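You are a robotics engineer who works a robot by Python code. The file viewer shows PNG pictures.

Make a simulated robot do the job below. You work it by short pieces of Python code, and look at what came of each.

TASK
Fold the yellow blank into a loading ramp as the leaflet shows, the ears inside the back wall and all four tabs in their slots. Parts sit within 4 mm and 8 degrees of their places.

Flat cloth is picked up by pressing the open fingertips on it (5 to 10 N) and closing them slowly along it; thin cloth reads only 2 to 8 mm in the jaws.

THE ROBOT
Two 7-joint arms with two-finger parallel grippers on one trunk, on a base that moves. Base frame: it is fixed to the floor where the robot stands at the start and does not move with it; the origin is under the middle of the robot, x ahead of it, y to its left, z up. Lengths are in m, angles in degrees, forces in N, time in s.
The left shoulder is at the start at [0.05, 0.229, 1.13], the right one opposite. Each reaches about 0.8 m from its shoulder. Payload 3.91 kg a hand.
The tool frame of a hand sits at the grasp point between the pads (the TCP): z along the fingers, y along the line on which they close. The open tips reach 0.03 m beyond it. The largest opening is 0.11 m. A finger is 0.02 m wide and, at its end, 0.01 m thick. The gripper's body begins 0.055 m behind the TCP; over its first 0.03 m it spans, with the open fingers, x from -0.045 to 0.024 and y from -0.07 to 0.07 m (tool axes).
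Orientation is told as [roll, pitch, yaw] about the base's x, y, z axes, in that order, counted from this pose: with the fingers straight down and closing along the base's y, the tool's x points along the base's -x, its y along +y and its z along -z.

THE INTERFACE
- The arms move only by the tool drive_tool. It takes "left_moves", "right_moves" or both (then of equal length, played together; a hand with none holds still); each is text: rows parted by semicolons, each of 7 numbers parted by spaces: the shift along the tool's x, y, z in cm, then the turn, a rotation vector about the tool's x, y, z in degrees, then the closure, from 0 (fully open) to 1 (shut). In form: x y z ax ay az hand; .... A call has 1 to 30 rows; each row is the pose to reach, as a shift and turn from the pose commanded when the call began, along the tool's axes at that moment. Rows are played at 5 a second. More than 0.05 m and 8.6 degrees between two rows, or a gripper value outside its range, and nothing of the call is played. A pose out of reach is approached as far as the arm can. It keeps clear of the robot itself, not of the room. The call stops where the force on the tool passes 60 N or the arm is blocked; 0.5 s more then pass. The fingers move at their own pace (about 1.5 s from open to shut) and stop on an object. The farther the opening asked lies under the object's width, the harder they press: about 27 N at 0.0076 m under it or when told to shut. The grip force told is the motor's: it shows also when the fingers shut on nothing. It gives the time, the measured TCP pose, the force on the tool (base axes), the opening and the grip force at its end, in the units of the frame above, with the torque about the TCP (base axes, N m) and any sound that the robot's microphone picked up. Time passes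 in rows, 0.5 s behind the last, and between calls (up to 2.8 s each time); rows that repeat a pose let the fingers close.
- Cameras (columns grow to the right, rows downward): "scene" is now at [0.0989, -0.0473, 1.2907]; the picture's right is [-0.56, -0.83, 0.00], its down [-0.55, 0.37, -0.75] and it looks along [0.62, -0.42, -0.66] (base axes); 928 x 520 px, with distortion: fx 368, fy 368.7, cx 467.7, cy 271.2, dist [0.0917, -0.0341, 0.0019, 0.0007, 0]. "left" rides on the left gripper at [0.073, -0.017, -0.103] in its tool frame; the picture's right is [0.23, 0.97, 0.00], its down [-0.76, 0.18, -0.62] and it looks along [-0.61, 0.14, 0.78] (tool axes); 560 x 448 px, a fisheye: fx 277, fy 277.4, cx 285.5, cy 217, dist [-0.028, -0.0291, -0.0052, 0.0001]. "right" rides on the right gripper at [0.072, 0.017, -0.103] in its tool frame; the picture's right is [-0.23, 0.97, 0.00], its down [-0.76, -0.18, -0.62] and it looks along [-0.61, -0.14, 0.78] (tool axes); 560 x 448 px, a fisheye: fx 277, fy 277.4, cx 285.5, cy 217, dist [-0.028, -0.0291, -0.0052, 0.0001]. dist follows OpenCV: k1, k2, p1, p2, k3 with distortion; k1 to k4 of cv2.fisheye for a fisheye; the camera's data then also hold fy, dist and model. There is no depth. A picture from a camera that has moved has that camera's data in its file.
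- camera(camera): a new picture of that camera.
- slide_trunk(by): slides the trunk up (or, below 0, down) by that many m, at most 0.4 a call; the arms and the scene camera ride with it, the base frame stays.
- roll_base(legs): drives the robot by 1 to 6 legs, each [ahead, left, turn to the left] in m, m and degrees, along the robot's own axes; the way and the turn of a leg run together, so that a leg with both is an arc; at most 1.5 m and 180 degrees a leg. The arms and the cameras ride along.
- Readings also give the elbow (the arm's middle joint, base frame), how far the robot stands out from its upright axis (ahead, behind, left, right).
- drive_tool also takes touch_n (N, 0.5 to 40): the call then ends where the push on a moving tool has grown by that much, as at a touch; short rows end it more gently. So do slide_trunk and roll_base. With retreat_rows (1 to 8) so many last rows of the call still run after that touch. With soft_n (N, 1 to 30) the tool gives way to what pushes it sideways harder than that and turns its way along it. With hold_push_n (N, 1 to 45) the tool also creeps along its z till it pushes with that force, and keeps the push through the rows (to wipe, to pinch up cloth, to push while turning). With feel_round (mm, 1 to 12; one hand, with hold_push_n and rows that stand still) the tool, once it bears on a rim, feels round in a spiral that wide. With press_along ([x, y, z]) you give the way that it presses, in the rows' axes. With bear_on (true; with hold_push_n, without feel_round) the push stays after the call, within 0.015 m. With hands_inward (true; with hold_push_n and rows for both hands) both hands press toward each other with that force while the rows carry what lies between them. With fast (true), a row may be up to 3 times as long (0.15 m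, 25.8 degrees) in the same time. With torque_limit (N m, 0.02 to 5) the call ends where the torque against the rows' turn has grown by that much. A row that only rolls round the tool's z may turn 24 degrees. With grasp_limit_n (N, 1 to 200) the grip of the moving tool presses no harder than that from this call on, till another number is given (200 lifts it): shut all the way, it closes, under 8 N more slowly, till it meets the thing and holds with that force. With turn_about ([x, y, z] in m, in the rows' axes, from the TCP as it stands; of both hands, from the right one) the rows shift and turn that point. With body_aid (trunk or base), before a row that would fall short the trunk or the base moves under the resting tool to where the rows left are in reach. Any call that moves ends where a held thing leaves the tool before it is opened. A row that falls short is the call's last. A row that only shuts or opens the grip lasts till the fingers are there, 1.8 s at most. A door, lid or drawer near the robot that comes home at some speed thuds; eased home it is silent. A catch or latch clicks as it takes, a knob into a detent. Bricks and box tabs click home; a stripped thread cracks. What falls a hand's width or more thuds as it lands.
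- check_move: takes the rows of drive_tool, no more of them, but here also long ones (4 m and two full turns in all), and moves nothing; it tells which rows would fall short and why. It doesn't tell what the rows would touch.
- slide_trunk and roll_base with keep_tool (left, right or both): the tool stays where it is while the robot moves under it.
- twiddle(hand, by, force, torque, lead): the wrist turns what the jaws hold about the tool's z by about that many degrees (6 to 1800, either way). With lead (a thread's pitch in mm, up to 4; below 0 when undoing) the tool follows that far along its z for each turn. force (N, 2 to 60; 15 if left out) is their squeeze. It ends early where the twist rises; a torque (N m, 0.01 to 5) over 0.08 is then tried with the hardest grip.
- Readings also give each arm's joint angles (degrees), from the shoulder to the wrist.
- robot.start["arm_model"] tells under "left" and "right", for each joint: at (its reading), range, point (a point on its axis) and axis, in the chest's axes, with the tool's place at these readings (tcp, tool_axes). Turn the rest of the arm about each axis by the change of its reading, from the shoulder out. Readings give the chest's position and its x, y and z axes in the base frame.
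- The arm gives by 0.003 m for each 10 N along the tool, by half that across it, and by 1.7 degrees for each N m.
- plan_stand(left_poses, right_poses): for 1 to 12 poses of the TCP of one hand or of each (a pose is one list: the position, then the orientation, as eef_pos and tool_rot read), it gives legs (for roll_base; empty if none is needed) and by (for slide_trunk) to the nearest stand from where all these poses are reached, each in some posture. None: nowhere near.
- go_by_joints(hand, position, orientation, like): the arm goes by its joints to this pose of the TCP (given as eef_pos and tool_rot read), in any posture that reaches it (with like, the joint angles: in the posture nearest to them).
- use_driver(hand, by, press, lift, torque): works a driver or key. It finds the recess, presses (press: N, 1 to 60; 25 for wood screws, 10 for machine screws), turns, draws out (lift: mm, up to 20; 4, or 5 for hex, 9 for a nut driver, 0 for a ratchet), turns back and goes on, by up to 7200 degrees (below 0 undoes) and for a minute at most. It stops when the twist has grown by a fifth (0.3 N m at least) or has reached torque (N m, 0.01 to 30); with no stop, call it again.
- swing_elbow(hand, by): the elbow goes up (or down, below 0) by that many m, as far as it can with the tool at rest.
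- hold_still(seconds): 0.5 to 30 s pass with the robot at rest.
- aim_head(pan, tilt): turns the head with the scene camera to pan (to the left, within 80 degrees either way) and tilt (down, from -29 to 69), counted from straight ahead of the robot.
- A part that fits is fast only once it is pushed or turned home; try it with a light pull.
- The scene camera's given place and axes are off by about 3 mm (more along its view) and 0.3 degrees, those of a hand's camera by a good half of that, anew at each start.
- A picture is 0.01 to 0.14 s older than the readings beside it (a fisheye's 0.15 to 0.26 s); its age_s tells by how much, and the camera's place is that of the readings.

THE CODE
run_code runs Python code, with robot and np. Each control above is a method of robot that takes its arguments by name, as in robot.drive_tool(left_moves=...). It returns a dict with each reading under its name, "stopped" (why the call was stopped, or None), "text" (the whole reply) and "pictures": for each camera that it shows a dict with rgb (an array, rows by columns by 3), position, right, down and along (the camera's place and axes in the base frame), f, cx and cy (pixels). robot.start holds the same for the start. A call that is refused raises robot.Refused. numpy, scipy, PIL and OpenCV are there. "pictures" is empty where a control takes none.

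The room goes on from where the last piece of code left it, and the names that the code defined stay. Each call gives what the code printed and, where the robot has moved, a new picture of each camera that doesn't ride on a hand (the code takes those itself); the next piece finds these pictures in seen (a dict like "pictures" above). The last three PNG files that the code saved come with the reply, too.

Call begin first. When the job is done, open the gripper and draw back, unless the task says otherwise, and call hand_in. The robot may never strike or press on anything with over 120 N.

Request:
begin()

```text
The code runs in /workdir/runs/start0.
time: 0.0
left_eef_pos: [0.3499, -0.0392, 1.1101]
left_tool_rot: [0.1, 0.1, -0.1]
left_wrist_force: [-0.9, 0.3, -0.2]
left_wrist_torque: [-0.02, 0.03, 0.0]
left_width: 0.1099
left_finger_force: 0.1
left_joint angles: [112.5, 8.8, -82.5, 96.2, 113.6, -97.9, 90.6]
left_elbow: [0.3368, 0.2563, 1.2503]
right_eef_pos: [0.2688, -0.3867, 1.0355]
right_tool_rot: [0.0, -0.1, -0.1]
right_wrist_force: [0.4, -0.6, -0.7]
right_wrist_torque: [0.03, -0.03, 0.0]
right_width: 0.1099
right_finger_force: 0.0
right_joint angles: [45.2, 107.0, -30.2, 131.8, -70.3, 93.9, -148.0]
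right_elbow: [0.0064, -0.5281, 1.1987]
trunk travel left (down, up): [-0.35, 0.153]
robot x, y, heading: [0.002, -0.0034, 0.2]
stands out: [0.406, 0.295, 0.308, 0.598]
chest position: [-0.0005, -0.0008, 1.1306]
chest axes: [[1.0, 0.0, 0.0], [0.0, 1.0, 0.0], [0.0, 0.0, 1.0]]
head pan, tilt: [-34.2, 41.3]
at 0 s; pictures: scene
```

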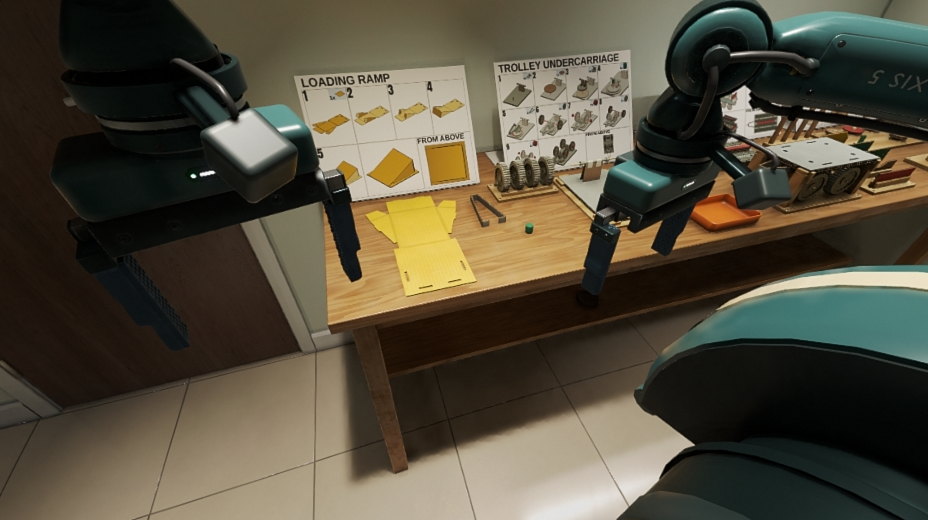

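```python
from PIL import Image
import cv2, json
print(robot.start.keys())
for k,v in robot.start.items():
    if k not in('pictures','text'): print(k, v)
p=robot.start['pictures']['scene']
print({k:v for k,v in p.items() if k!='rgb'})
im=Image.fromarray(p['rgb']); im.crop((280,50,560,310)).resize((1120,1040),Image.LANCZOS).save('a.png')
for c in ['left','right']:
    r=robot.camera(camera=c); Image.fromarray(r['pictures'][c]['rgb']).save(c+'.png')
    print({k:v for k,v in r['pictures'][c].items() if k!='rgb'})
```

```text
dict_keys(['stopped', 'text', 'time', 'left_eef_pos', 'left_tool_rot', 'left_wrist_force', 'left_wrist_torque', 'left_width', 'left_finger_force', 'left_joint angles', 'left_elbow', 'right_eef_pos', 'right_tool_rot', 'right_wrist_force', 'right_wrist_torque', 'right_width', 'right_finger_force', 'right_joint angles', 'right_elbow', 'trunk travel left (down, up)', 'robot x, y, heading', 'stands out', 'chest position', 'chest axes', 'head pan, tilt', 'pictures', 'arm_model'])
stopped None
time 0.0
left_eef_pos [0.3499, -0.0392, 1.1101]
left_tool_rot [0.1, 0.1, -0.1]
left_wrist_force [-0.9, 0.3, -0.2]
left_wrist_torque [-0.02, 0.03, 0.0]
left_width 0.1099
left_finger_force 0.1
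left_joint angles [112.5, 8.8, -82.5, 96.2, 113.6, -97.9, 90.6]
left_elbow [0.3368, 0.2563, 1.2503]
right_eef_pos [0.2688, -0.3867, 1.0355]
right_tool_rot [0.0, -0.1, -0.1]
right_wrist_force [0.4, -0.6, -0.7]
right_wrist_torque [0.03, -0.03, 0.0]
right_width 0.1099
right_finger_force 0.0
right_joint angles [45.2, 107.0, -30.2, 131.8, -70.3, 93.9, -148.0]
right_elbow [0.0064, -0.5281, 1.1987]
trunk travel left (down, up) [-0.35, 0.153]
robot x, y, heading [0.002, -0.0034, 0.2]
stands out [0.406, 0.295, 0.308, 0.598]
chest position [-0.0005, -0.0008, 1.1306]
chest axes [[1.0, 0.0, 0.0], [0.0, 1.0, 0.0], [0.0, 0.0, 1.0]]
head pan, tilt [-34.2, 41.3]
arm_model {'left': {'at': [112.52, 8.77, -82.47, 96.23, 113.61, -97.89, 90.64], 'range': [[-66.0, 170.0], [-23.0, 147.0], [-147.0, 147.0], [2.0, 144.0], [-164.0, 164.0], [-115.0, 115.0], [-172.0, 172.0]], 'point': [[0.05, 0.1646, 0.0], [0.05, 0.229, 0.0], [0.1349, 0.2432, 0.0352], [0.3348, 0.2567, 0.1209], [0.3522, 0.1625, 0.142], [0.3501, -0.0396, 0.1699], [0.35, -0.0396, 0.1149]], 'axis': [[0.0, -1.0, 0.0], [-0.3831, 0.0, 0.9237], [-0.9129, -0.1524, -0.3786], [0.3982, -0.1295, -0.9081], [0.0102, 0.9905, -0.1368], [-0.9999, 0.0104, 0.0011], [0.0011, -0.0006, 1.0]], 'slides': [False, False, False, False, False, False, False], 'tcp': [0.3499, -0.0395, -0.0201], 'tool_axes': [[-1.0, -0.0007, 0.0011], [-0.0007, 1.0, 0.0006], [-0.0011, 0.0006, -1.0]]}, 'right': {'at': [45.21, 106.98, -30.22, 131.84, -70.32, 93.85, -148.01], 'range': [[-66.0, 170.0], [-23.0, 147.0], [-147.0, 147.0], [2.0, 144.0], [-164.0, 164.0], [-115.0, 115.0], [-172.0, 172.0]], 'point': [[0.05, -0.1646, 0.0], [0.05, -0.229, 0.0], [0.0307, -0.3179, 0.0191], [0.0048, -0.5284, 0.0693], [0.0956, -0.4939, 0.0824], [0.2682, -0.3861, 0.0961], [0.2682, -0.3861, 0.0411]],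 'axis': [[0.0, -1.0, 0.0], [-0.7046, 0.0, -0.7096], [-0.2073, -0.9564, 0.2058], [-0.2318, 0.2524, 0.9394], [0.8463, 0.5285, 0.0669], [-0.5297, 0.8482, -0.0002], [-0.0002, -0.0003, -1.0]], 'slides': [False, False, False, False, False, False, False], 'tcp': [0.2682, -0.3861, -0.0939], 'tool_axes': [[-1.0, 0.0001, 0.0002], [0.0001, 1.0, -0.0003], [-0.0002, -0.0003, -1.0]]}}
{'position': array([ 0.0989, -0.0473,  1.2907]), 'right': array([-0.5622, -0.827 ,  0.    ]), 'down': array([-0.5463,  0.3714, -0.7508]), 'along': array([ 0.6209, -0.422 , -0.6606]), 'f': 368.0, 'cx': 467.7, 'cy': 271.2, 'fy': 368.7, 'dist': array([ 0.0917, -0.0341,  0.0019,  0.0007,  0.    ]), 'model': 'radial', 'age_s': 0.041}
{'position': array([ 0.2772, -0.0558,  1.2124]), 'right': array([-2.268e-01,  9.740e-01, -2.000e-04]), 'down': array([0.7619, 0.1775, 0.6229]), 'along': array([ 0.6067,  0.1411, -0.7823]), 'f': 277.0, 'cx': 285.5, 'cy': 217.0, 'fy': 277.4, 'dist': array([-0.028 , -0.0291, -0.0052,  0.0001]), 'model': 'fisheye', 'age_s': 0.231}
{'position': array([ 0.1977, -0.3689,  1.1394]), 'right': array([2.274e-01, 9.738e-01, 6.000e-04]), 'down': array([ 0.761 , -0.1782,  0.6238]), 'along': array([ 0.6076, -0.1414, -0.7815]), 'f': 277.0, 'cx': 285.5, 'cy': 217.0, 'fy': 277.4, 'dist': array([-0.028 , -0.0291, -0.0052,  0.0001]), 'model': 'fisheye', 'age_s': 0.231}
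at 0 s; pictures: a.png, left.png, right.png
```

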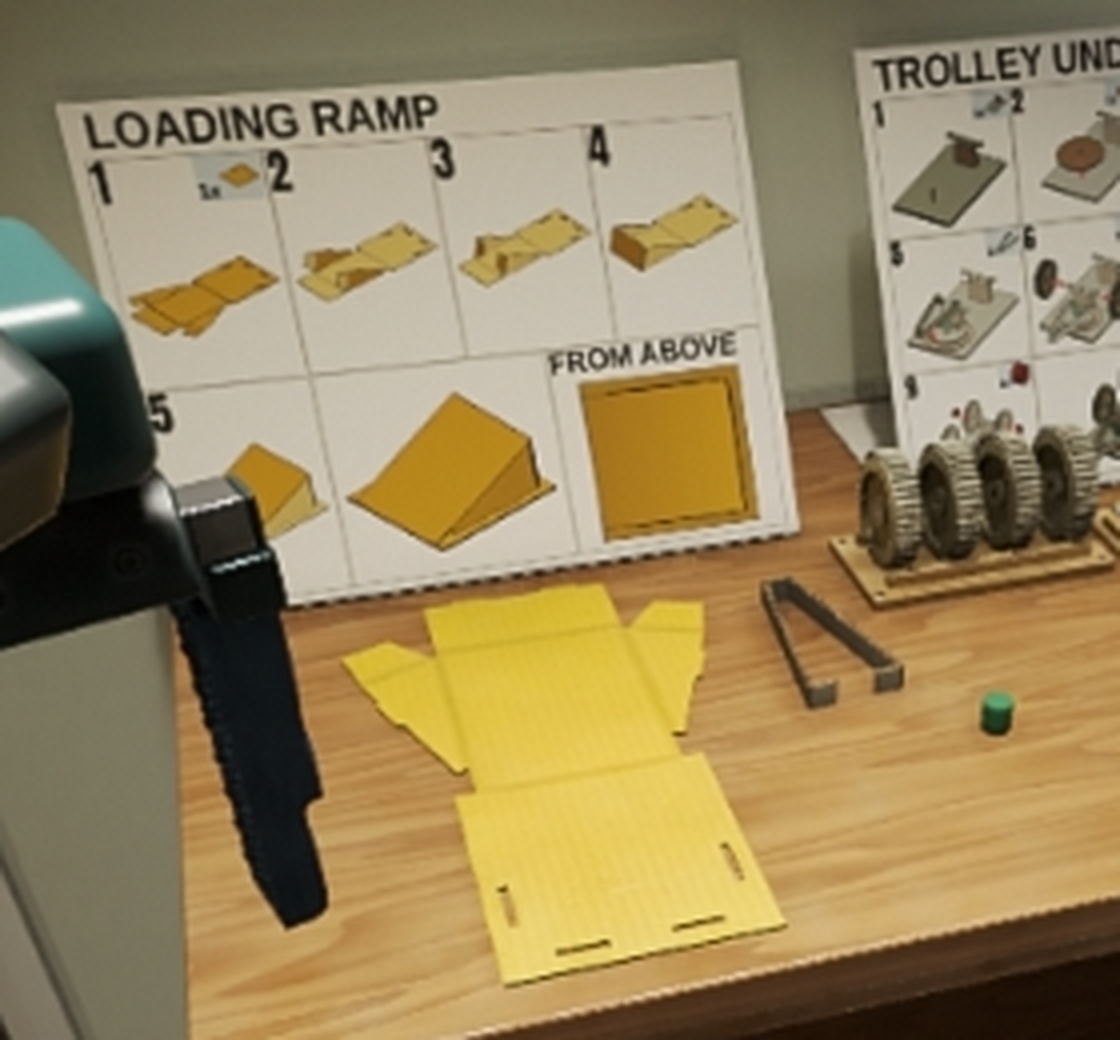

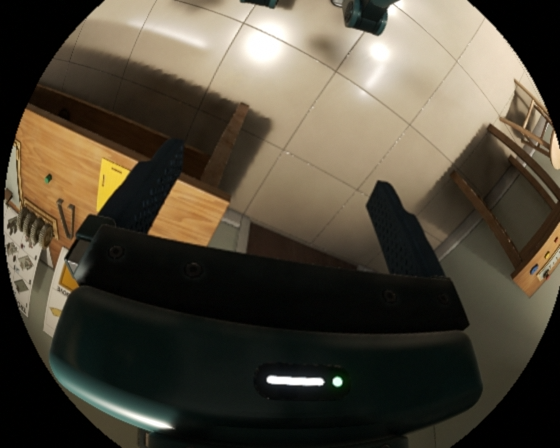

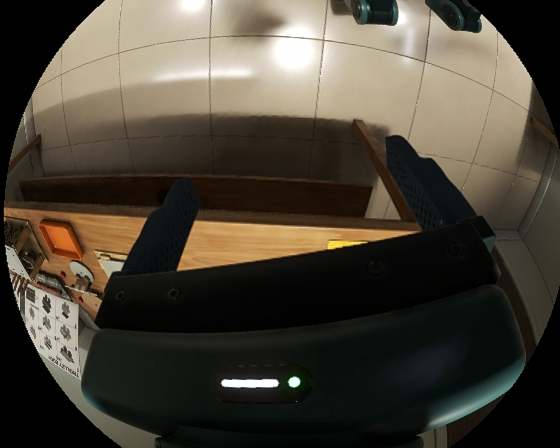

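```python
from scipy.spatial.transform import Rotation as Rot
np.set_printoptions(precision=4, suppress=True)
def Kmat(p): return np.array([[p['f'],0,p['cx']],[0,p.get('fy',p['f']),p['cy']],[0,0,1.]])
def Rcam(p): return np.stack([p['right'],p['down'],p['along']],1)
def ray(p,uv):
    a=np.array(uv,float).reshape(-1,1,2)
    if p['model']=='fisheye': n=cv2.fisheye.undistortPoints(a,Kmat(p),np.array(p['dist'],float))
    else: n=cv2.undistortPoints(a,Kmat(p),np.array(p['dist'],float))
    n=n.reshape(-1,2); d=np.c_[n,np.ones(len(n))]@Rcam(p).T
    d/=np.linalg.norm(d,axis=1,keepdims=True)
    return d[0] if np.ndim(uv)==1 else d
def proj(p,X):
    X=np.array(X,float); c=(X.reshape(-1,3)-p['position'])@Rcam(p)
    if p['model']=='fisheye':
        r=np.hypot(c[:,0],c[:,1]); th=np.arctan2(r,c[:,2]); k=p['dist']
        td=th*(1+k[0]*th**2+k[1]*th**4+k[2]*th**6+k[3]*th**8)
        u=np.c_[p['cx']+p['f']*td*c[:,0]/np.maximum(r,1e-9),p['cy']+p['fy']*td*c[:,1]/np.maximum(r,1e-9)]
    else:
        u=cv2.projectPoints(c,np.zeros(3),np.zeros(3),Kmat(p),np.array(p['dist'],float))[0].reshape(-1,2)
    return u[0] if X.ndim==1 else u
def onz(p,uv,z):
    d=ray(p,uv); t=(z-p['position'][2])/d[...,2]
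    return p['position']+d*(t[...,None] if d.ndim>1 else t)
def tri(obs):
    A=np.zeros((3,3));b=np.zeros(3)
    for p,uv in obs:
        d=ray(p,uv);M=np.eye(3)-np.outer(d,d);A+=M;b+=M@p['position']
    X=np.linalg.solve(A,b)
    return X,[np.round(proj(p,X)-np.array(uv),1) for p,uv in obs]
S0=robot.start['pictures']['scene']
L0=robot.camera(camera='left')['pictures']['left'];R0=robot.camera(camera='right')['pictures']['right']
print(tri([(S0,(330,325)),(L0,(229,200))]))
print(tri([(S0,(406,296)),(L0,(147,183))]))
print(tri([(S0,(476,281)),(L0,(101,158)),(R0,(329,241))]))
print(tri([(S0,(529,228)),(L0,(48,178))]))
```

```text
(array([ 0.5921, -0.091 ,  0.7857]), [array([ 1.2, -0.6]), array([1.1, 0.1])])
(array([ 0.5228, -0.216 ,  0.8594]), [array([ 2.9, -7.1]), array([ 6.4, -4.3])])
(array([ 0.5402, -0.3698,  0.7887]), [array([ 0.9, -1.8]), array([ 1.6, -0.8]), array([ 0.1, -0.1])])
(array([ 0.6085, -0.5667,  0.7994]), [array([ 0.1, -0.9]), array([ 0.5, -0.6])])
at 0 s; pictures: none, as the robot has not moved
```

```python
def c2(u,v): return (280+u/4,50+v/4)
zt=0.787
for n,uv in dict(corner=(330,325),edge=(560,276),edge2=(800,215),backleft=(323,207),bl=c2(505,985),br=c2(787,928),fl=c2(457,798),fr=c2(710,755),tl=c2(426,610),tr=c2(603,585),earL=c2(343,660),earR=c2(705,603),leafL=c2(290,605),leafR=c2(800,532),tong1=c2(815,705),tong2=c2(900,685),tong3=c2(770,590),green=c2(997,730)).items():
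    print(n,onz(S0,uv,zt))
```

```text
corner [ 0.5905 -0.0888  0.787 ]
edge [ 0.4549 -0.5158  0.787 ]
edge2 [ 0.2983 -1.1329  0.787 ]
backleft [ 0.9831 -0.2038  0.787 ]
bl [ 0.5786 -0.2308  0.787 ]
br [ 0.5351 -0.3657  0.787 ]
fl [ 0.7238 -0.2755  0.787 ]
fr [ 0.6789 -0.4131  0.787 ]
tl [ 0.9155 -0.3462  0.787 ]
tr [ 0.8794 -0.4579  0.787 ]
earL [ 0.8893 -0.2783  0.787 ]
earR [ 0.8217 -0.502   0.787 ]
leafL [ 0.9696 -0.2757  0.787 ]
leafR [ 0.8648 -0.6099  0.787 ]
tong1 [ 0.6856 -0.4927  0.787 ]
tong2 [ 0.6737 -0.5481  0.787 ]
tong3 [ 0.8113 -0.547   0.787 ]
green [ 0.6047 -0.5655  0.787 ]
at 0 s; pictures: none, as the robot has not moved
```

```python
r=robot.roll_base(legs=[[0,0,-17.8],[0.15,-0.113,0]])
print(r['text'])
r=robot.aim_head(pan=0,tilt=40)
print(r['text'])
```

```text
time: 2.9
left_eef_pos: [0.4311, -0.2967, 1.1103]
left_tool_rot: [0.0, 0.1, -17.5]
left_wrist_force: [-0.3, 0.4, 0.8]
left_wrist_torque: [0.04, 0.02, 0.0]
left_width: 0.1099
left_finger_force: 0.0
left_joint angles: [112.5, 8.8, -82.5, 96.2, 113.6, -97.9, 90.6]
left_elbow: [0.5031, -0.0068, 1.2528]
right_eef_pos: [0.2476, -0.6011, 1.0362]
right_tool_rot: [-0.1, 0.0, -17.7]
right_wrist_force: [0.6, 0.1, 0.2]
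right_wrist_torque: [0.0, 0.0, 0.01]
right_width: 0.1099
right_finger_force: 0.0
right_joint angles: [45.2, 107.0, -30.2, 131.8, -70.3, 93.8, -148.0]
right_elbow: [-0.0467, -0.6576, 1.2003]
trunk travel left (down, up): [-0.35, 0.153]
robot x, y, heading: [0.1101, -0.1552, -17.8]
stands out: [0.407, 0.295, 0.308, 0.598]
chest position: [0.108, -0.1526, 1.1301]
chest axes: [[0.9528, -0.3035, -0.0003], [0.3035, 0.9528, 0.0002], [0.0002, -0.0002, 1.0]]
head pan, tilt: [-34.2, 41.3]
time: 4.3
left_eef_pos: [0.4314, -0.2969, 1.1105]
left_tool_rot: [0.0, 0.1, -17.5]
left_wrist_force: [0.0, 0.2, 0.4]
left_wrist_torque: [0.02, 0.04, 0.04]
left_width: 0.1099
left_finger_force: 0.1
left_joint angles: [112.5, 8.8, -82.5, 96.2, 113.6, -97.9, 90.6]
left_elbow: [0.5034, -0.0095, 1.248]
right_eef_pos: [0.2477, -0.6014, 1.0365]
right_tool_rot: [-0.1, 0.0, -17.7]
right_wrist_force: [-0.1, 0.1, 0.1]
right_wrist_torque: [-0.02, 0.02, 0.03]
right_width: 0.1099
right_finger_force: 0.0
right_joint angles: [45.2, 107.0, -30.2, 131.8, -70.3, 93.9, -148.0]
right_elbow: [-0.0467, -0.6576, 1.2003]
trunk travel left (down, up): [-0.35, 0.153]
robot x, y, heading: [0.1104, -0.1556, -17.8]
stands out: [0.406, 0.295, 0.308, 0.598]
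chest position: [0.1081, -0.1528, 1.1301]
chest axes: [[0.9528, -0.3035, 0.0], [0.3035, 0.9528, 0.0], [0.0, 0.0, 1.0]]
head pan, tilt: [0.0, 40.1]
at 4 s; pictures: scene
```

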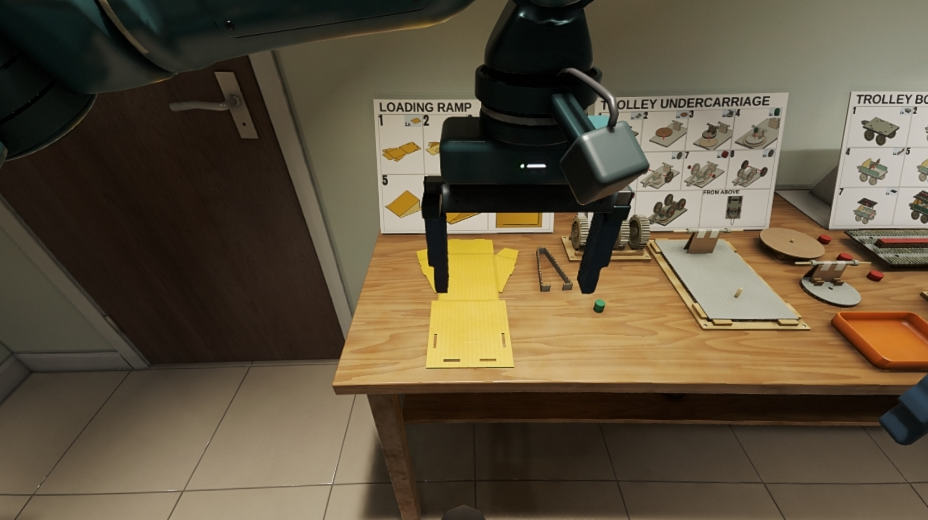

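```python
R0m=np.diag([-1.,1,-1])
def rpy2R(r): return Rot.from_euler('xyz',r,degrees=True).as_matrix()@R0m
def R2rpy(R): return Rot.from_matrix(R@R0m).as_euler('xyz',degrees=True)
def Rx(a): return Rot.from_euler('x',a,degrees=True).as_matrix()
def Ry(a): return Rot.from_euler('y',a,degrees=True).as_matrix()
def Rz(a): return Rot.from_euler('z',a,degrees=True).as_matrix()
# work frame W: x away from the robot along the blank, y left, z up from table top
Wyaw=-17.6; WR=Rz(Wyaw); WO=np.array([0.557,-0.298,0.787])
def w2b(p): return np.array(p,float)@WR.T+WO
def b2w(p): return (np.array(p,float)-WO)@WR
last={}
def upd(r):
    last.update({k:v for k,v in r.items() if k not in('pictures',)}); return r
upd(r)
def meas(h): return b2w(last[h+'_eef_pos']), WR.T@rpy2R(last[h+'_tool_rot'])
def force(h): return np.array(last[h+'_wrist_force'])@WR
cmd={}; grip={'left':0.,'right':0.}
def sync(h=None):
    for k in ([h] if h else ['left','right']): cmd[k]=meas(k)
sync()
def st():
    for h in ['left','right']:
        p,R=meas(h)
        print(h,'p',np.round(p*1000,1),'rpy',np.round(R2rpy(R),1),'F',np.round(force(h),1),'w',last[h+'_width'],'gf',last[h+'_finger_force'],'cmd-meas',np.round((cmd[h][0]-p)*1000,1))
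def interp(a,b,t):
    rv=Rot.from_matrix(a[1].T@b[1]).as_rotvec()
    return a[0]+(b[0]-a[0])*t, a[1]@Rot.from_rotvec(rv*t).as_matrix()
def dense(ways,step,ang):
    # ways: dict hand -> list of (p,R,g), equal lengths
    hs=list(ways); out={h:[] for h in hs}; cur={h:(cmd[h][0],cmd[h][1],grip[h]) for h in hs}
    for i in range(len(ways[hs[0]])):
        n=1; nx={}
        for h in hs:
            w=list(ways[h][i])+[None]*3
            p=cur[h][0] if w[0] is None else np.array(w[0],float); R=cur[h][1] if w[1] is None else w[1]; g=cur[h][2] if w[2] is None else w[2]
            nx[h]=(p,R,g)
            n=max(n,int(np.ceil(np.linalg.norm(p-cur[h][0])/step-1e-6)),int(np.ceil(np.degrees(Rot.from_matrix(cur[h][1].T@R).magnitude())/ang-1e-6)))
        for h in hs:
            for k in range(1,n+1):
                p,R=interp(cur[h],nx[h],k/n); out[h].append((p,R,cur[h][2]+(nx[h][2]-cur[h][2])*k/n))
            cur[h]=nx[h]
    return out
def rowtxt(h,rows):
    p0,R0_=cmd[h]; t=[]
    for p,R,g in rows:
        s=R0_.T@(p-p0)*100; rv=Rot.from_matrix(R0_.T@R).as_rotvec(degrees=True)
        t.append(' '.join('%.4f'%x for x in [*s,*rv,min(1,max(0,g))]))
    return '; '.join(t)
def extra(r):
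    keys=('time','left_','right_','trunk','robot x','stands','chest','head pan')
    return [l for l in r['text'].split('\n') if not l.startswith(keys)]
def go(left=None,right=None,step=0.03,ang=7,quiet=False,**kw):
    ways={h:(w if isinstance(w,list) else [w]) for h,w in (('left',left),('right',right)) if w is not None}
    rows=dense(ways,step,ang); N=len(next(iter(rows.values())))
    for i in range(0,N,30):
        r=upd(robot.drive_tool(**{h+'_moves':rowtxt(h,rows[h][i:i+30]) for h in rows},**kw))
        for h in rows:
            e=rows[h][i:i+30][-1]; cmd[h]=(e[0],e[1]); grip[h]=e[2]
        ex=extra(r)
        if ex: print('>>',ex)
        if r['stopped']:
            print('STOPPED',r['stopped'])
            for h in rows: sync(h)
            break
    if not quiet: st()
    return r
def chk(left=None,right=None):
    ways={h:(w if isinstance(w,list) else [w]) for h,w in (('left',left),('right',right)) if w is not None}
    rows=dense(ways,10,170)
    r=robot.check_move(**{h+'_moves':rowtxt(h,rows[h]) for h in rows}); print(r['text']); return r
def ori(roll=0,pitch=0,yaw=0): return rpy2R([roll,pitch,yaw])
def cam(c,save=None,scale=1,crop=None):
    p=robot.camera(camera=c)['pictures'][c]
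    if save: show(p,save,scale,crop)
    return p
def show(p,save,scale=1,crop=None):
    im=Image.fromarray(p['rgb'] if isinstance(p,dict) else p)
    if crop: im=im.crop(crop)
    if scale!=1: im=im.resize((int(im.width*scale),int(im.height*scale)),Image.BICUBIC)
    im.save(save)
st()
p,R=cmd['left']
go(left=(p+[-0.03,0.30,-0.05],ori()))
```

```text
left p [-120.1  -36.9  323.5] rpy [0.  0.1 0.1] F [-0.1  0.2  0.4] w 0.1099 gf 0.1 cmd-meas [0. 0. 0.]
right p [-203.1 -382.7  249.5] rpy [-0.1  0.  -0.1] F [-0.1  0.1  0.1] w 0.1099 gf 0.0 cmd-meas [0. 0. 0.]
>> ["left joints allow a turn about the tool's z of: [240.0, -110.0]"]
left p [-150.4  264.2  273.8] rpy [-0.1  0.  -0. ] F [-0.4 -0.8  0.2] w 0.1099 gf 0.1 cmd-meas [ 0.4 -1.1 -0.3]
right p [-203.2 -382.8  249.5] rpy [-0.1  0.  -0.1] F [-0.3 -1.1  0.5] w 0.1099 gf 0.0 cmd-meas [0.1 0.  0. ]
at 7 s; pictures: scene
```

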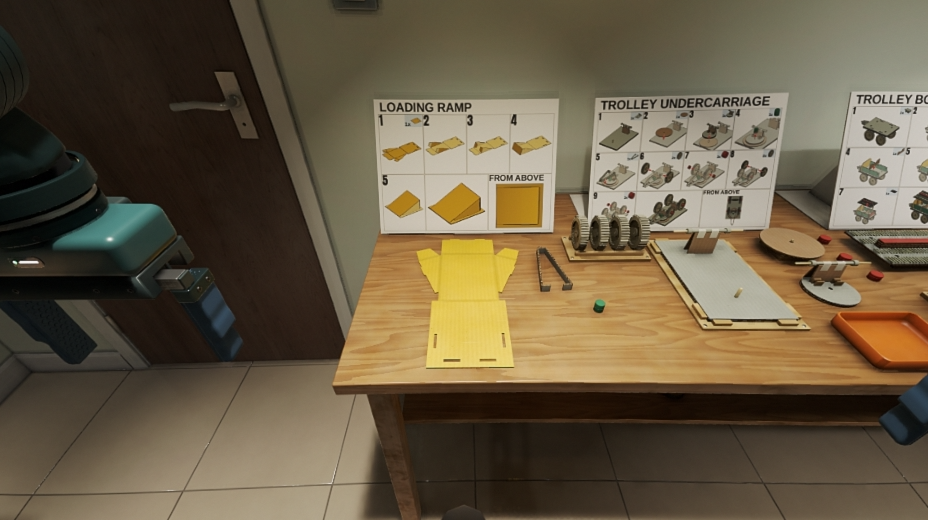

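```python
S1=seen['scene']
show(S1,'a.png',6,(365,90,570,240))
for n,uv in dict(corner=(333,386),edge=(800,385),bl=(426.5,367),br=(513.5,367),tl=(442,240),tr=(492,240),leafL=(381,233),leafR=(554,232),t1=(540,291),t2=(572,290),t3=(539,252),green=(599,311),wheels=(566,260)).items():
    print(n,b2w(onz(S1,uv,0.787))*1000)
r=upd(robot.aim_head(pan=0,tilt=68))
```

```text
corner [-28.8174 209.7731   0.    ]
edge [ -20.5933 -496.5209    0.    ]
bl [ 3.465  69.4886  0.    ]
br [  3.3806 -71.5087   0.    ]
tl [358.8048  63.1473   0.    ]
tr [358.6153 -55.3935   0.    ]
leafL [387.7925 212.0281   0.    ]
leafR [ 391.374 -207.246    0.   ]
t1 [ 182.5433 -142.0197    0.    ]
t2 [ 185.6581 -205.8796    0.    ]
t3 [ 311.3247 -159.2848    0.    ]
green [ 128.4928 -243.0633    0.    ]
wheels [ 282.0509 -213.8336    0.    ]
at 8 s; pictures: scene, a.png
```

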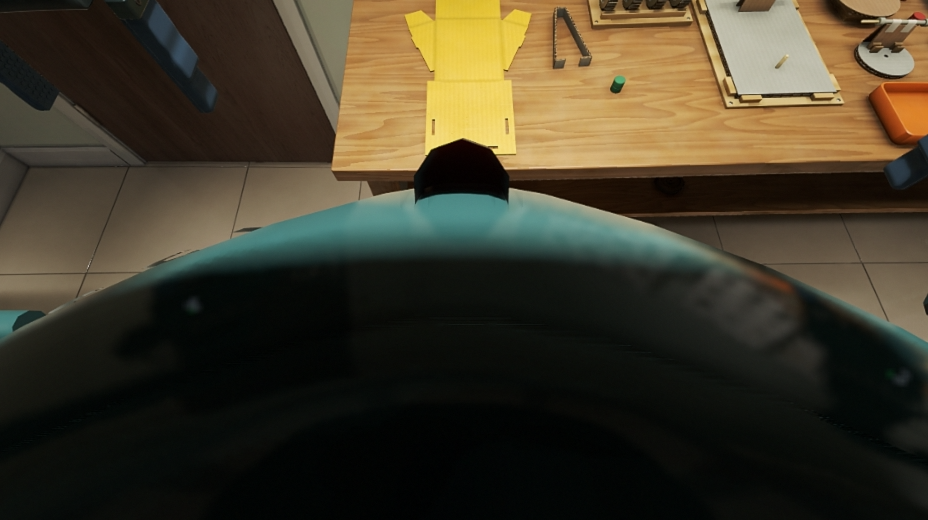

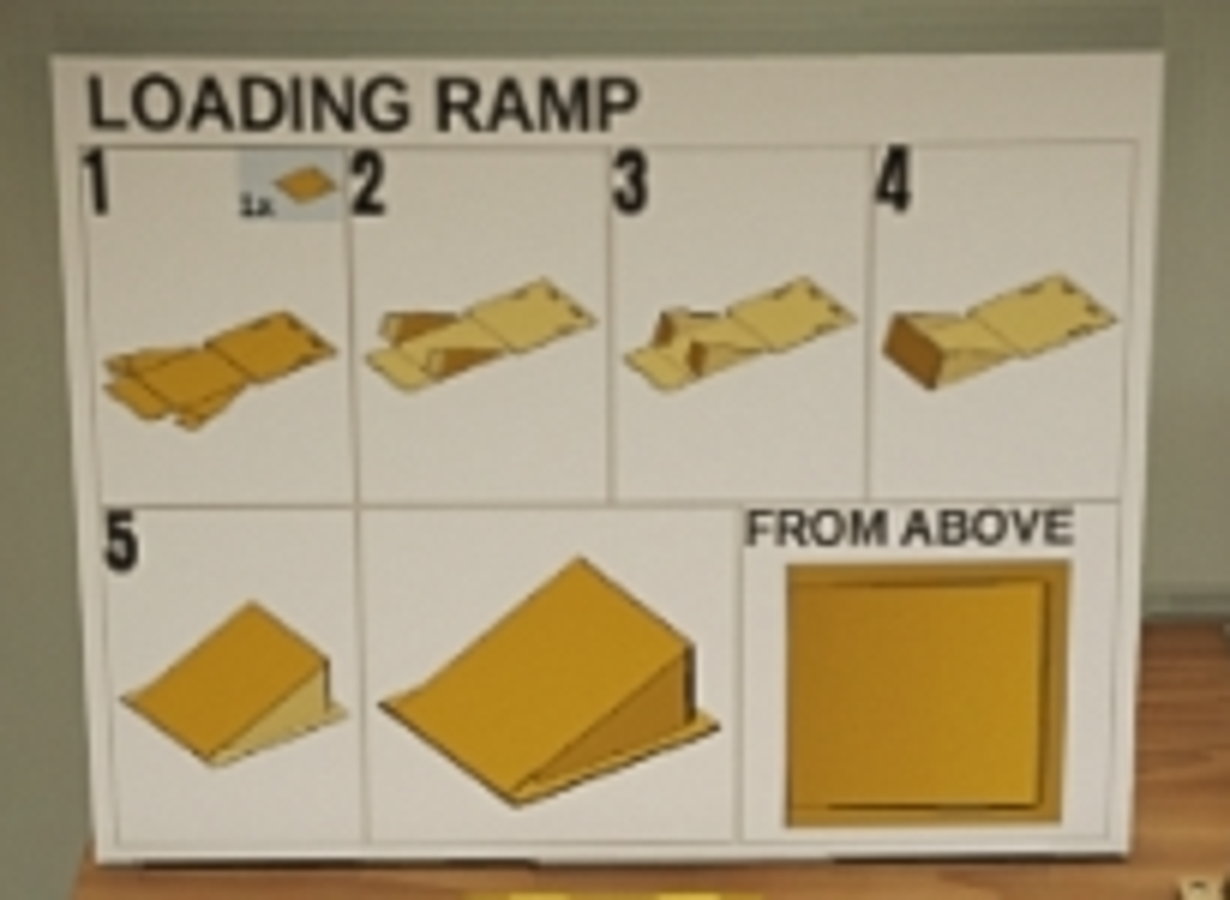

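```python
r=upd(robot.aim_head(pan=0,tilt=42))
print(r['text'])
go(left=([-0.10,0.20,0.27],ori(0,20,0)))
L=cam('left','left.png',2);Rr=cam('right','right.png',2)
```

```text
time: 9.6
left_eef_pos: [0.4936, -0.0012, 1.061]
left_tool_rot: [0.0, 0.1, -17.5]
left_wrist_force: [-0.2, -0.7, -0.4]
left_wrist_torque: [-0.06, 0.0, 0.0]
left_width: 0.1099
left_finger_force: 0.2
left_joint angles: [103.8, 68.5, -78.8, 129.2, 109.7, -105.1, 63.8]
left_elbow: [0.4329, 0.2803, 1.1649]
right_eef_pos: [0.2477, -0.6013, 1.0365]
right_tool_rot: [-0.1, 0.0, -17.7]
right_wrist_force: [0.5, -0.1, 0.9]
right_wrist_torque: [-0.01, -0.01, 0.01]
right_width: 0.1099
right_finger_force: 0.1
right_joint angles: [45.2, 107.0, -30.2, 131.8, -70.3, 93.8, -148.0]
right_elbow: [-0.0467, -0.6576, 1.2003]
trunk travel left (down, up): [-0.35, 0.153]
robot x, y, heading: [0.1104, -0.1556, -17.8]
stands out: [0.367, 0.295, 0.573, 0.598]
chest position: [0.1081, -0.1528, 1.1302]
chest axes: [[0.9528, -0.3035, 0.0], [0.3035, 0.9528, 0.0], [0.0, 0.0, 1.0]]
head pan, tilt: [0.0, 42.1]
>> ["left joints allow a turn about the tool's z of: [240.0, -130.0]"]
left p [-102.6  200.3  269.3] rpy [ 0.1 20.2  0. ] F [ 0.4 -0.1  0.2] w 0.1099 gf 0.0 cmd-meas [ 2.6 -0.3  0.7]
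right p [-203.3 -382.5  249.6] rpy [-0.1  0.  -0.1] F [ 0.1 -0.1  0.7] w 0.1099 gf 0.1 cmd-meas [ 0.2 -0.3 -0.1]
at 11 s; pictures: scene, left.png, right.png
```

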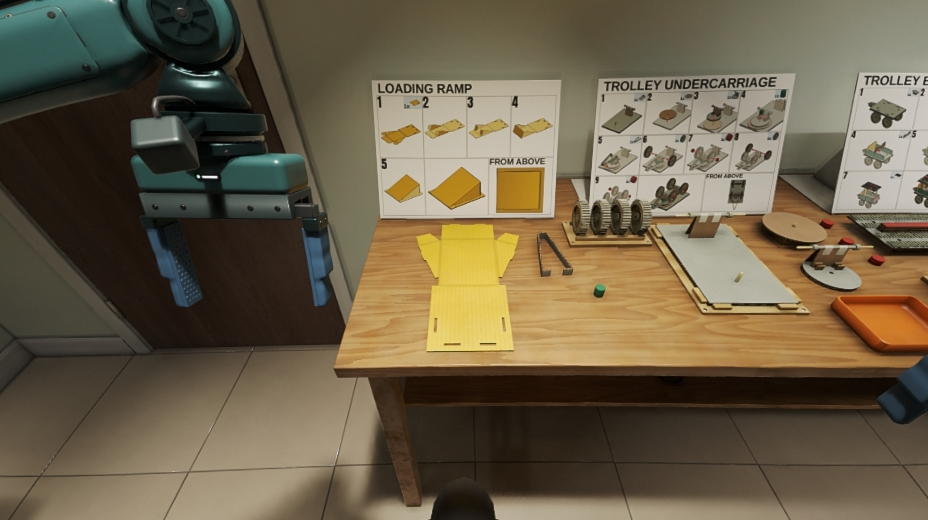

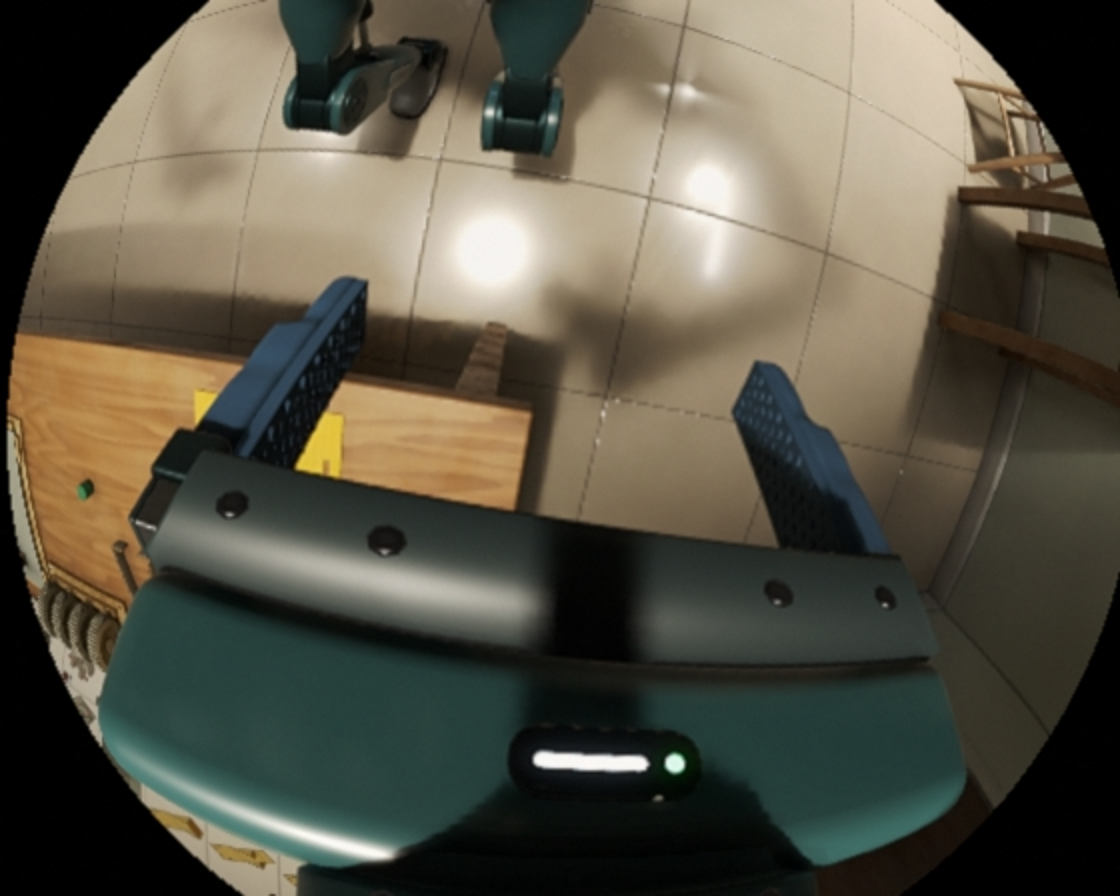

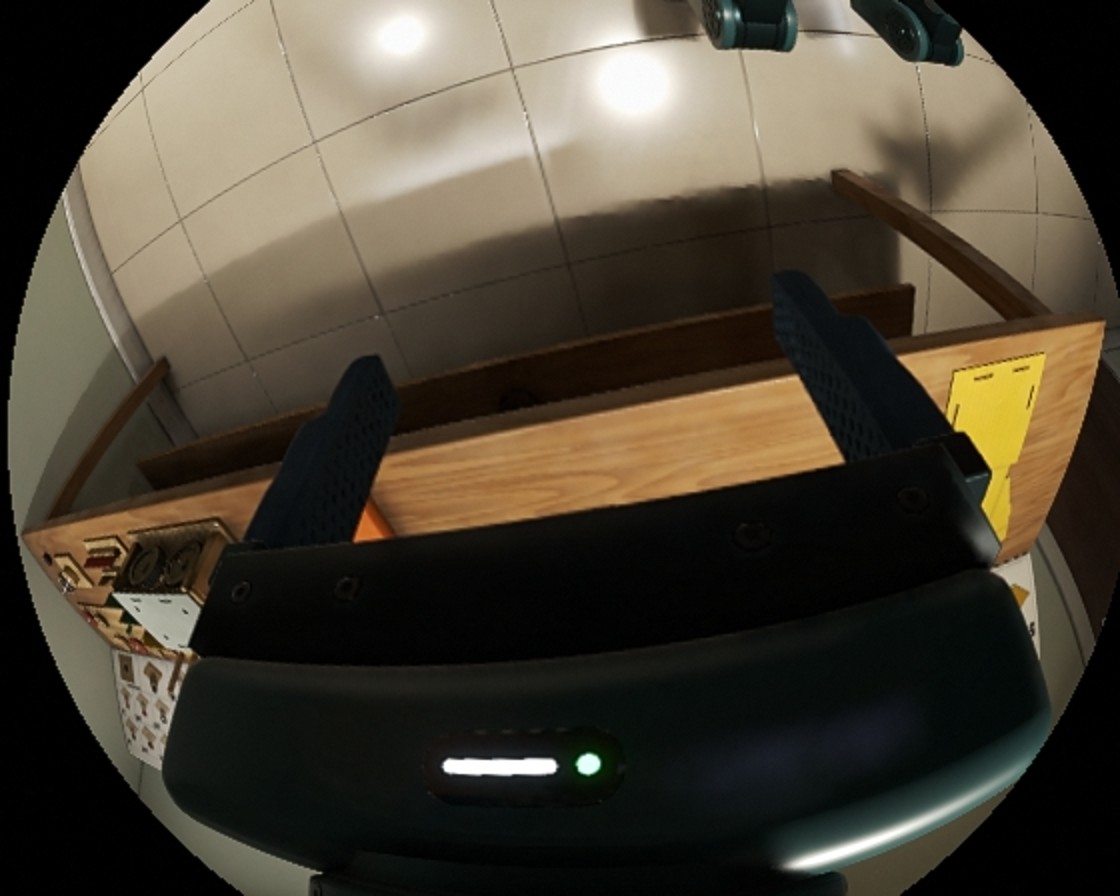

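```python
S2=seen['scene']
for o in [[(L,(260,76)),(Rr,(468,31))],[(L,(160,65)),(Rr,(378,25))],[(L,(250,162)),(Rr,(418,87)),(S2,(412,505))]]:
    X,e=tri(o);print(b2w(X),e)
print(b2w([0.1104,-0.1556,0.787]))
print(robot.plan_stand(left_poses=[[*w2b([0.3,0.05,0.03]),0,0,-17.6]],right_poses=[[*w2b([0.3,-0.05,0.03]),0,0,-17.6]])['text'])
```

```text
[-0.2685  0.1492 -0.3263] [array([ 1., -2.]), array([-0.2,  1.6])]
[-0.2684 -0.1365 -0.3398] [array([ 0.4, -0.9]), array([-0.1,  0.9])]
[ 0.028   0.1651 -0.7946] [array([ 1.2, -0. ]), array([ 0.2, -0.7]), array([ 2.3, -1.7])]
[-0.4688  0.0007  0.    ]
legs: [[0.3, -0.15, 0.0]]
by: -0.1
at 11 s; pictures: scene
```

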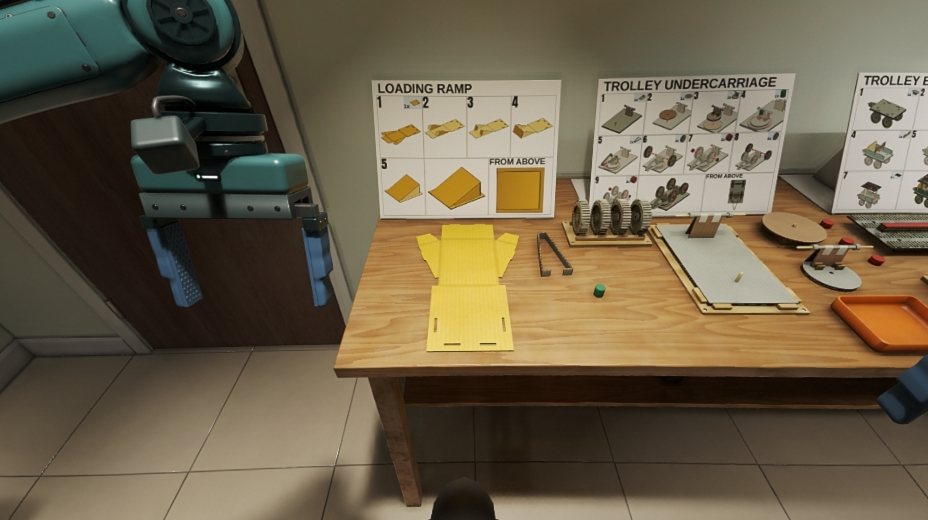

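```python
r=upd(robot.roll_base(legs=[[0.19,0,0]]));print(r['text']);sync()
r=upd(robot.aim_head(pan=0,tilt=45))
S3=cam('scene','a.png',3,(330,100,610,480))
```

```text
time: 12.1
left_eef_pos: [0.7064, -0.1354, 1.0552]
left_tool_rot: [0.1, 20.4, -17.7]
left_wrist_force: [1.3, 0.0, -0.5]
left_wrist_torque: [0.05, 0.04, 0.02]
left_width: 0.1099
left_finger_force: 0.0
left_joint angles: [106.2, 47.1, -91.0, 105.6, 121.6, -107.3, 63.2]
left_elbow: [0.6839, 0.1305, 1.191]
right_eef_pos: [0.4301, -0.6604, 1.0357]
right_tool_rot: [0.0, 0.2, -17.8]
right_wrist_force: [0.9, 0.3, 0.0]
right_wrist_torque: [0.02, 0.06, -0.02]
right_width: 0.1099
right_finger_force: 0.0
right_joint angles: [45.2, 106.8, -29.8, 131.7, -70.1, 94.4, -147.9]
right_elbow: [0.1337, -0.7179, 1.1949]
trunk travel left (down, up): [-0.348, 0.155]
robot x, y, heading: [0.2875, -0.2116, -17.6]
stands out: [0.492, 0.295, 0.503, 0.598]
chest position: [0.2939, -0.2111, 1.1284]
chest axes: [[0.9523, -0.3053, -0.0029], [0.3053, 0.9523, 0.0001], [0.0027, -0.0009, 1.0]]
head pan, tilt: [0.0, 42.1]
at 13 s; pictures: scene, a.png
```

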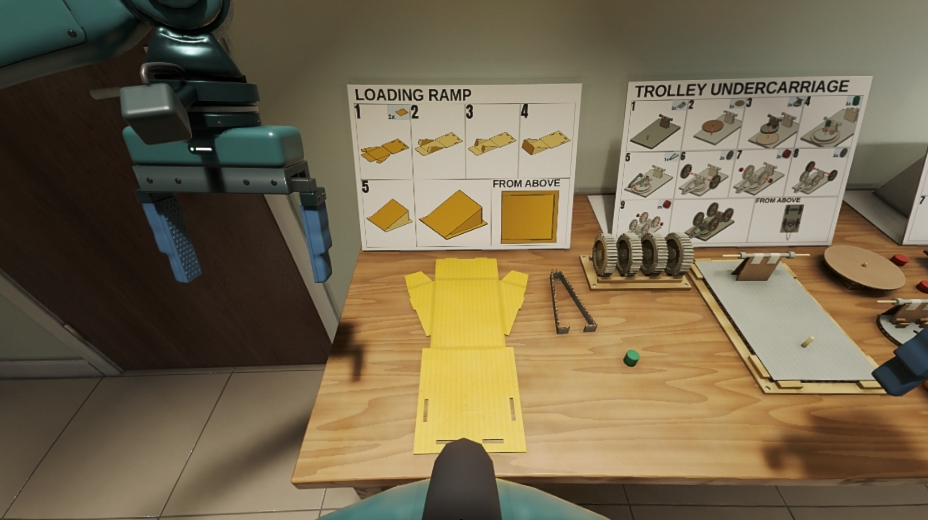

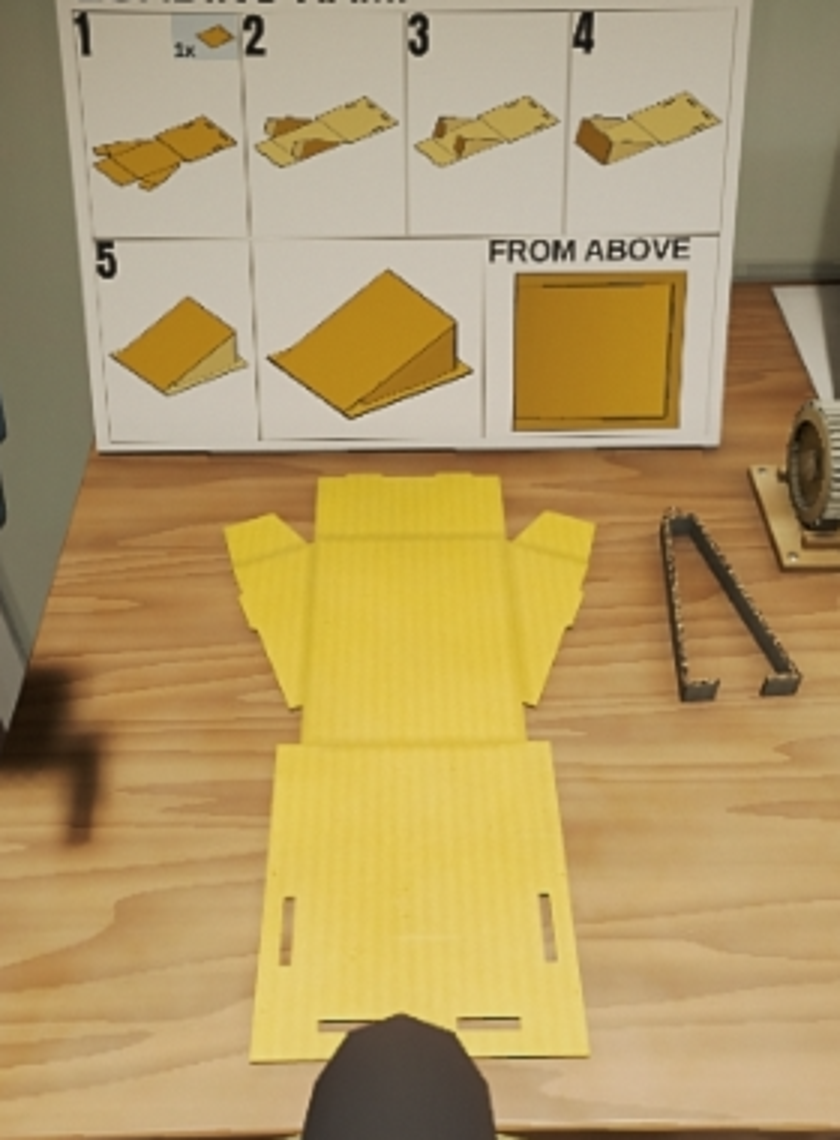

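```python
st()
chk(left=[([0.12,0.02,0.16],ori(0,0,0)),([0.22,0.02,0.10],ori(0,0,0)),([0.28,0.02,0.10],ori(0,-10,0))])
go(left=([0.10,0.02,0.13],ori(0,0,0)))
robot.hold_still(seconds=0.5)
La=cam('left','left.png',2)
```

```text
left p [ 90.2 198.9 267.8] rpy [ 0.1 20.  -0.1] F [0.4 0.5 0.5] w 0.1099 gf 0.0 cmd-meas [3.1 1.3 0.4]
right p [ -14.3 -384.4  249.2] rpy [ 0.   0.  -0.2] F [0.6 0.4 0.7] w 0.1099 gf 0.2 cmd-meas [ 3.   0.6 -0.5]
every row is in reach
>> ["left joints allow a turn about the tool's z of: [260.0, -80.0]"]
left p [ 97.7  19.5 128.6] rpy [-0.3 -0.4 -0.2] F [ 0.1 -0.1  0.1] w 0.1099 gf 0.1 cmd-meas [2.3 0.5 1.4]
right p [ -14.3 -384.3  249.7] rpy [ 0.   0.  -0.2] F [ 0.8 -0.2 -0.3] w 0.1099 gf 0.0 cmd-meas [ 2.9  0.5 -1. ]
at 16 s; pictures: scene, left.png
```

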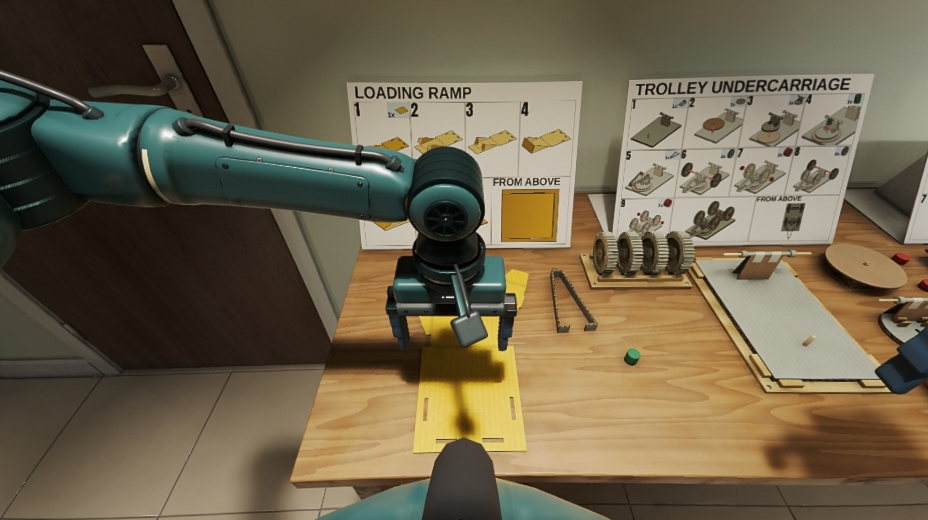

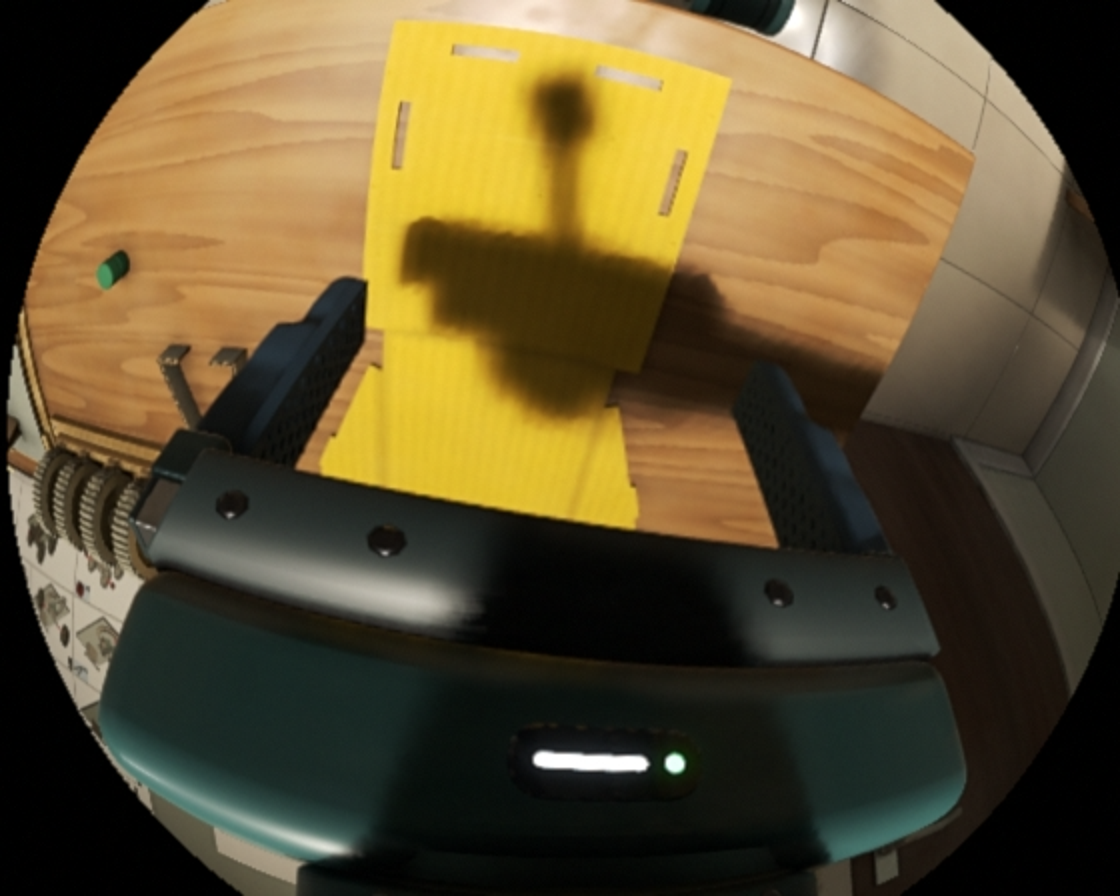

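```python
def rest(t=0.5):
    upd(robot.hold_still(seconds=t))
def ortho(p,save=None,z=0.0,xr=(-0.02,0.38),yr=(-0.14,0.14),s=3000,grid=True,gain=1.0):
    H=int((xr[1]-xr[0])*s);Wd=int((yr[1]-yr[0])*s)
    xs=xr[1]-(np.arange(H)+.5)/s; ys=yr[1]-(np.arange(Wd)+.5)/s
    X,Y=np.meshgrid(xs,ys,indexing='ij')
    P=w2b(np.c_[X.ravel(),Y.ravel(),np.full(X.size,z)])
    uv=proj2(p,P).astype(np.float32).reshape(H,Wd,2)
    im=cv2.remap(p['rgb'],uv[...,0],uv[...,1],cv2.INTER_CUBIC)
    if gain!=1: im=np.clip(255*(im/255.)**(1/gain),0,255).astype(np.uint8)
    if grid:
        for x in np.arange(np.ceil(xr[0]*50)/50,xr[1],0.02):
            v=int((xr[1]-x)*s); cv2.putText(im,'%d'%round(x*1000),(2,v+4),0,0.45,(0,0,255),1)
            for y in np.arange(np.ceil(yr[0]*50)/50,yr[1],0.02):
                u=int((yr[1]-y)*s); cv2.drawMarker(im,(u,v),(0,0,255),cv2.MARKER_CROSS,5)
        for y in np.arange(np.ceil(yr[0]*50)/50,yr[1],0.02):
            u=int((yr[1]-y)*s); cv2.putText(im,'%d'%round(y*1000),(u-12,12),0,0.45,(0,0,255),1)
    if save: Image.fromarray(im).save(save)
    return im
def proj2(p,X):
    if p['model']=='fisheye': return proj(p,X)
    c=(X-p['position'])@Rcam(p); x=c[:,0]/c[:,2];y=c[:,1]/c[:,2];k=p['dist'];r2=x*x+y*y
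    f=1+k[0]*r2+k[1]*r2**2+k[4]*r2**3
    return np.c_[p['cx']+p['f']*(x*f+2*k[2]*x*y+k[3]*(r2+2*x*x)),p['cy']+p['fy']*(y*f+k[2]*(r2+2*y*y)+2*k[3]*x*y)]
rest();sync()
go(left=([0.29,0.02,0.11],ori(0,-8,0)))
rest();st()
Lb=cam('left','left.png',2)
ortho(La,'a.png',z=0.002,xr=(-0.02,0.22),s=4000);ortho(Lb,'b.png',z=0.002,xr=(0.14,0.38),s=4000);
```

```text
>> ["left joints allow a turn about the tool's z of: [230.0, -110.0]"]
left p [289.8  19.8 112.3] rpy [ 0.1 -7.8 -0.1] F [0.3 1.  0.9] w 0.1099 gf 0.1 cmd-meas [ 0.2  0.2 -2.3]
right p [ -14.2 -384.4  249. ] rpy [ 0.   0.  -0.2] F [ 0.  -0.1  0.7] w 0.1099 gf 0.0 cmd-meas [0.  0.  0.1]
left p [289.4  20.3 113.8] rpy [ 0.1 -8.2 -0.1] F [0.3 0.3 0.3] w 0.1099 gf 0.1 cmd-meas [ 0.6 -0.3 -3.8]
right p [ -14.2 -384.4  249.2] rpy [ 0.   0.  -0.2] F [-0.1 -0.3  0.4] w 0.1099 gf 0.1 cmd-meas [ 0.   0.  -0.1]
at 19 s; pictures: scene, left.png, a.png, b.png
```

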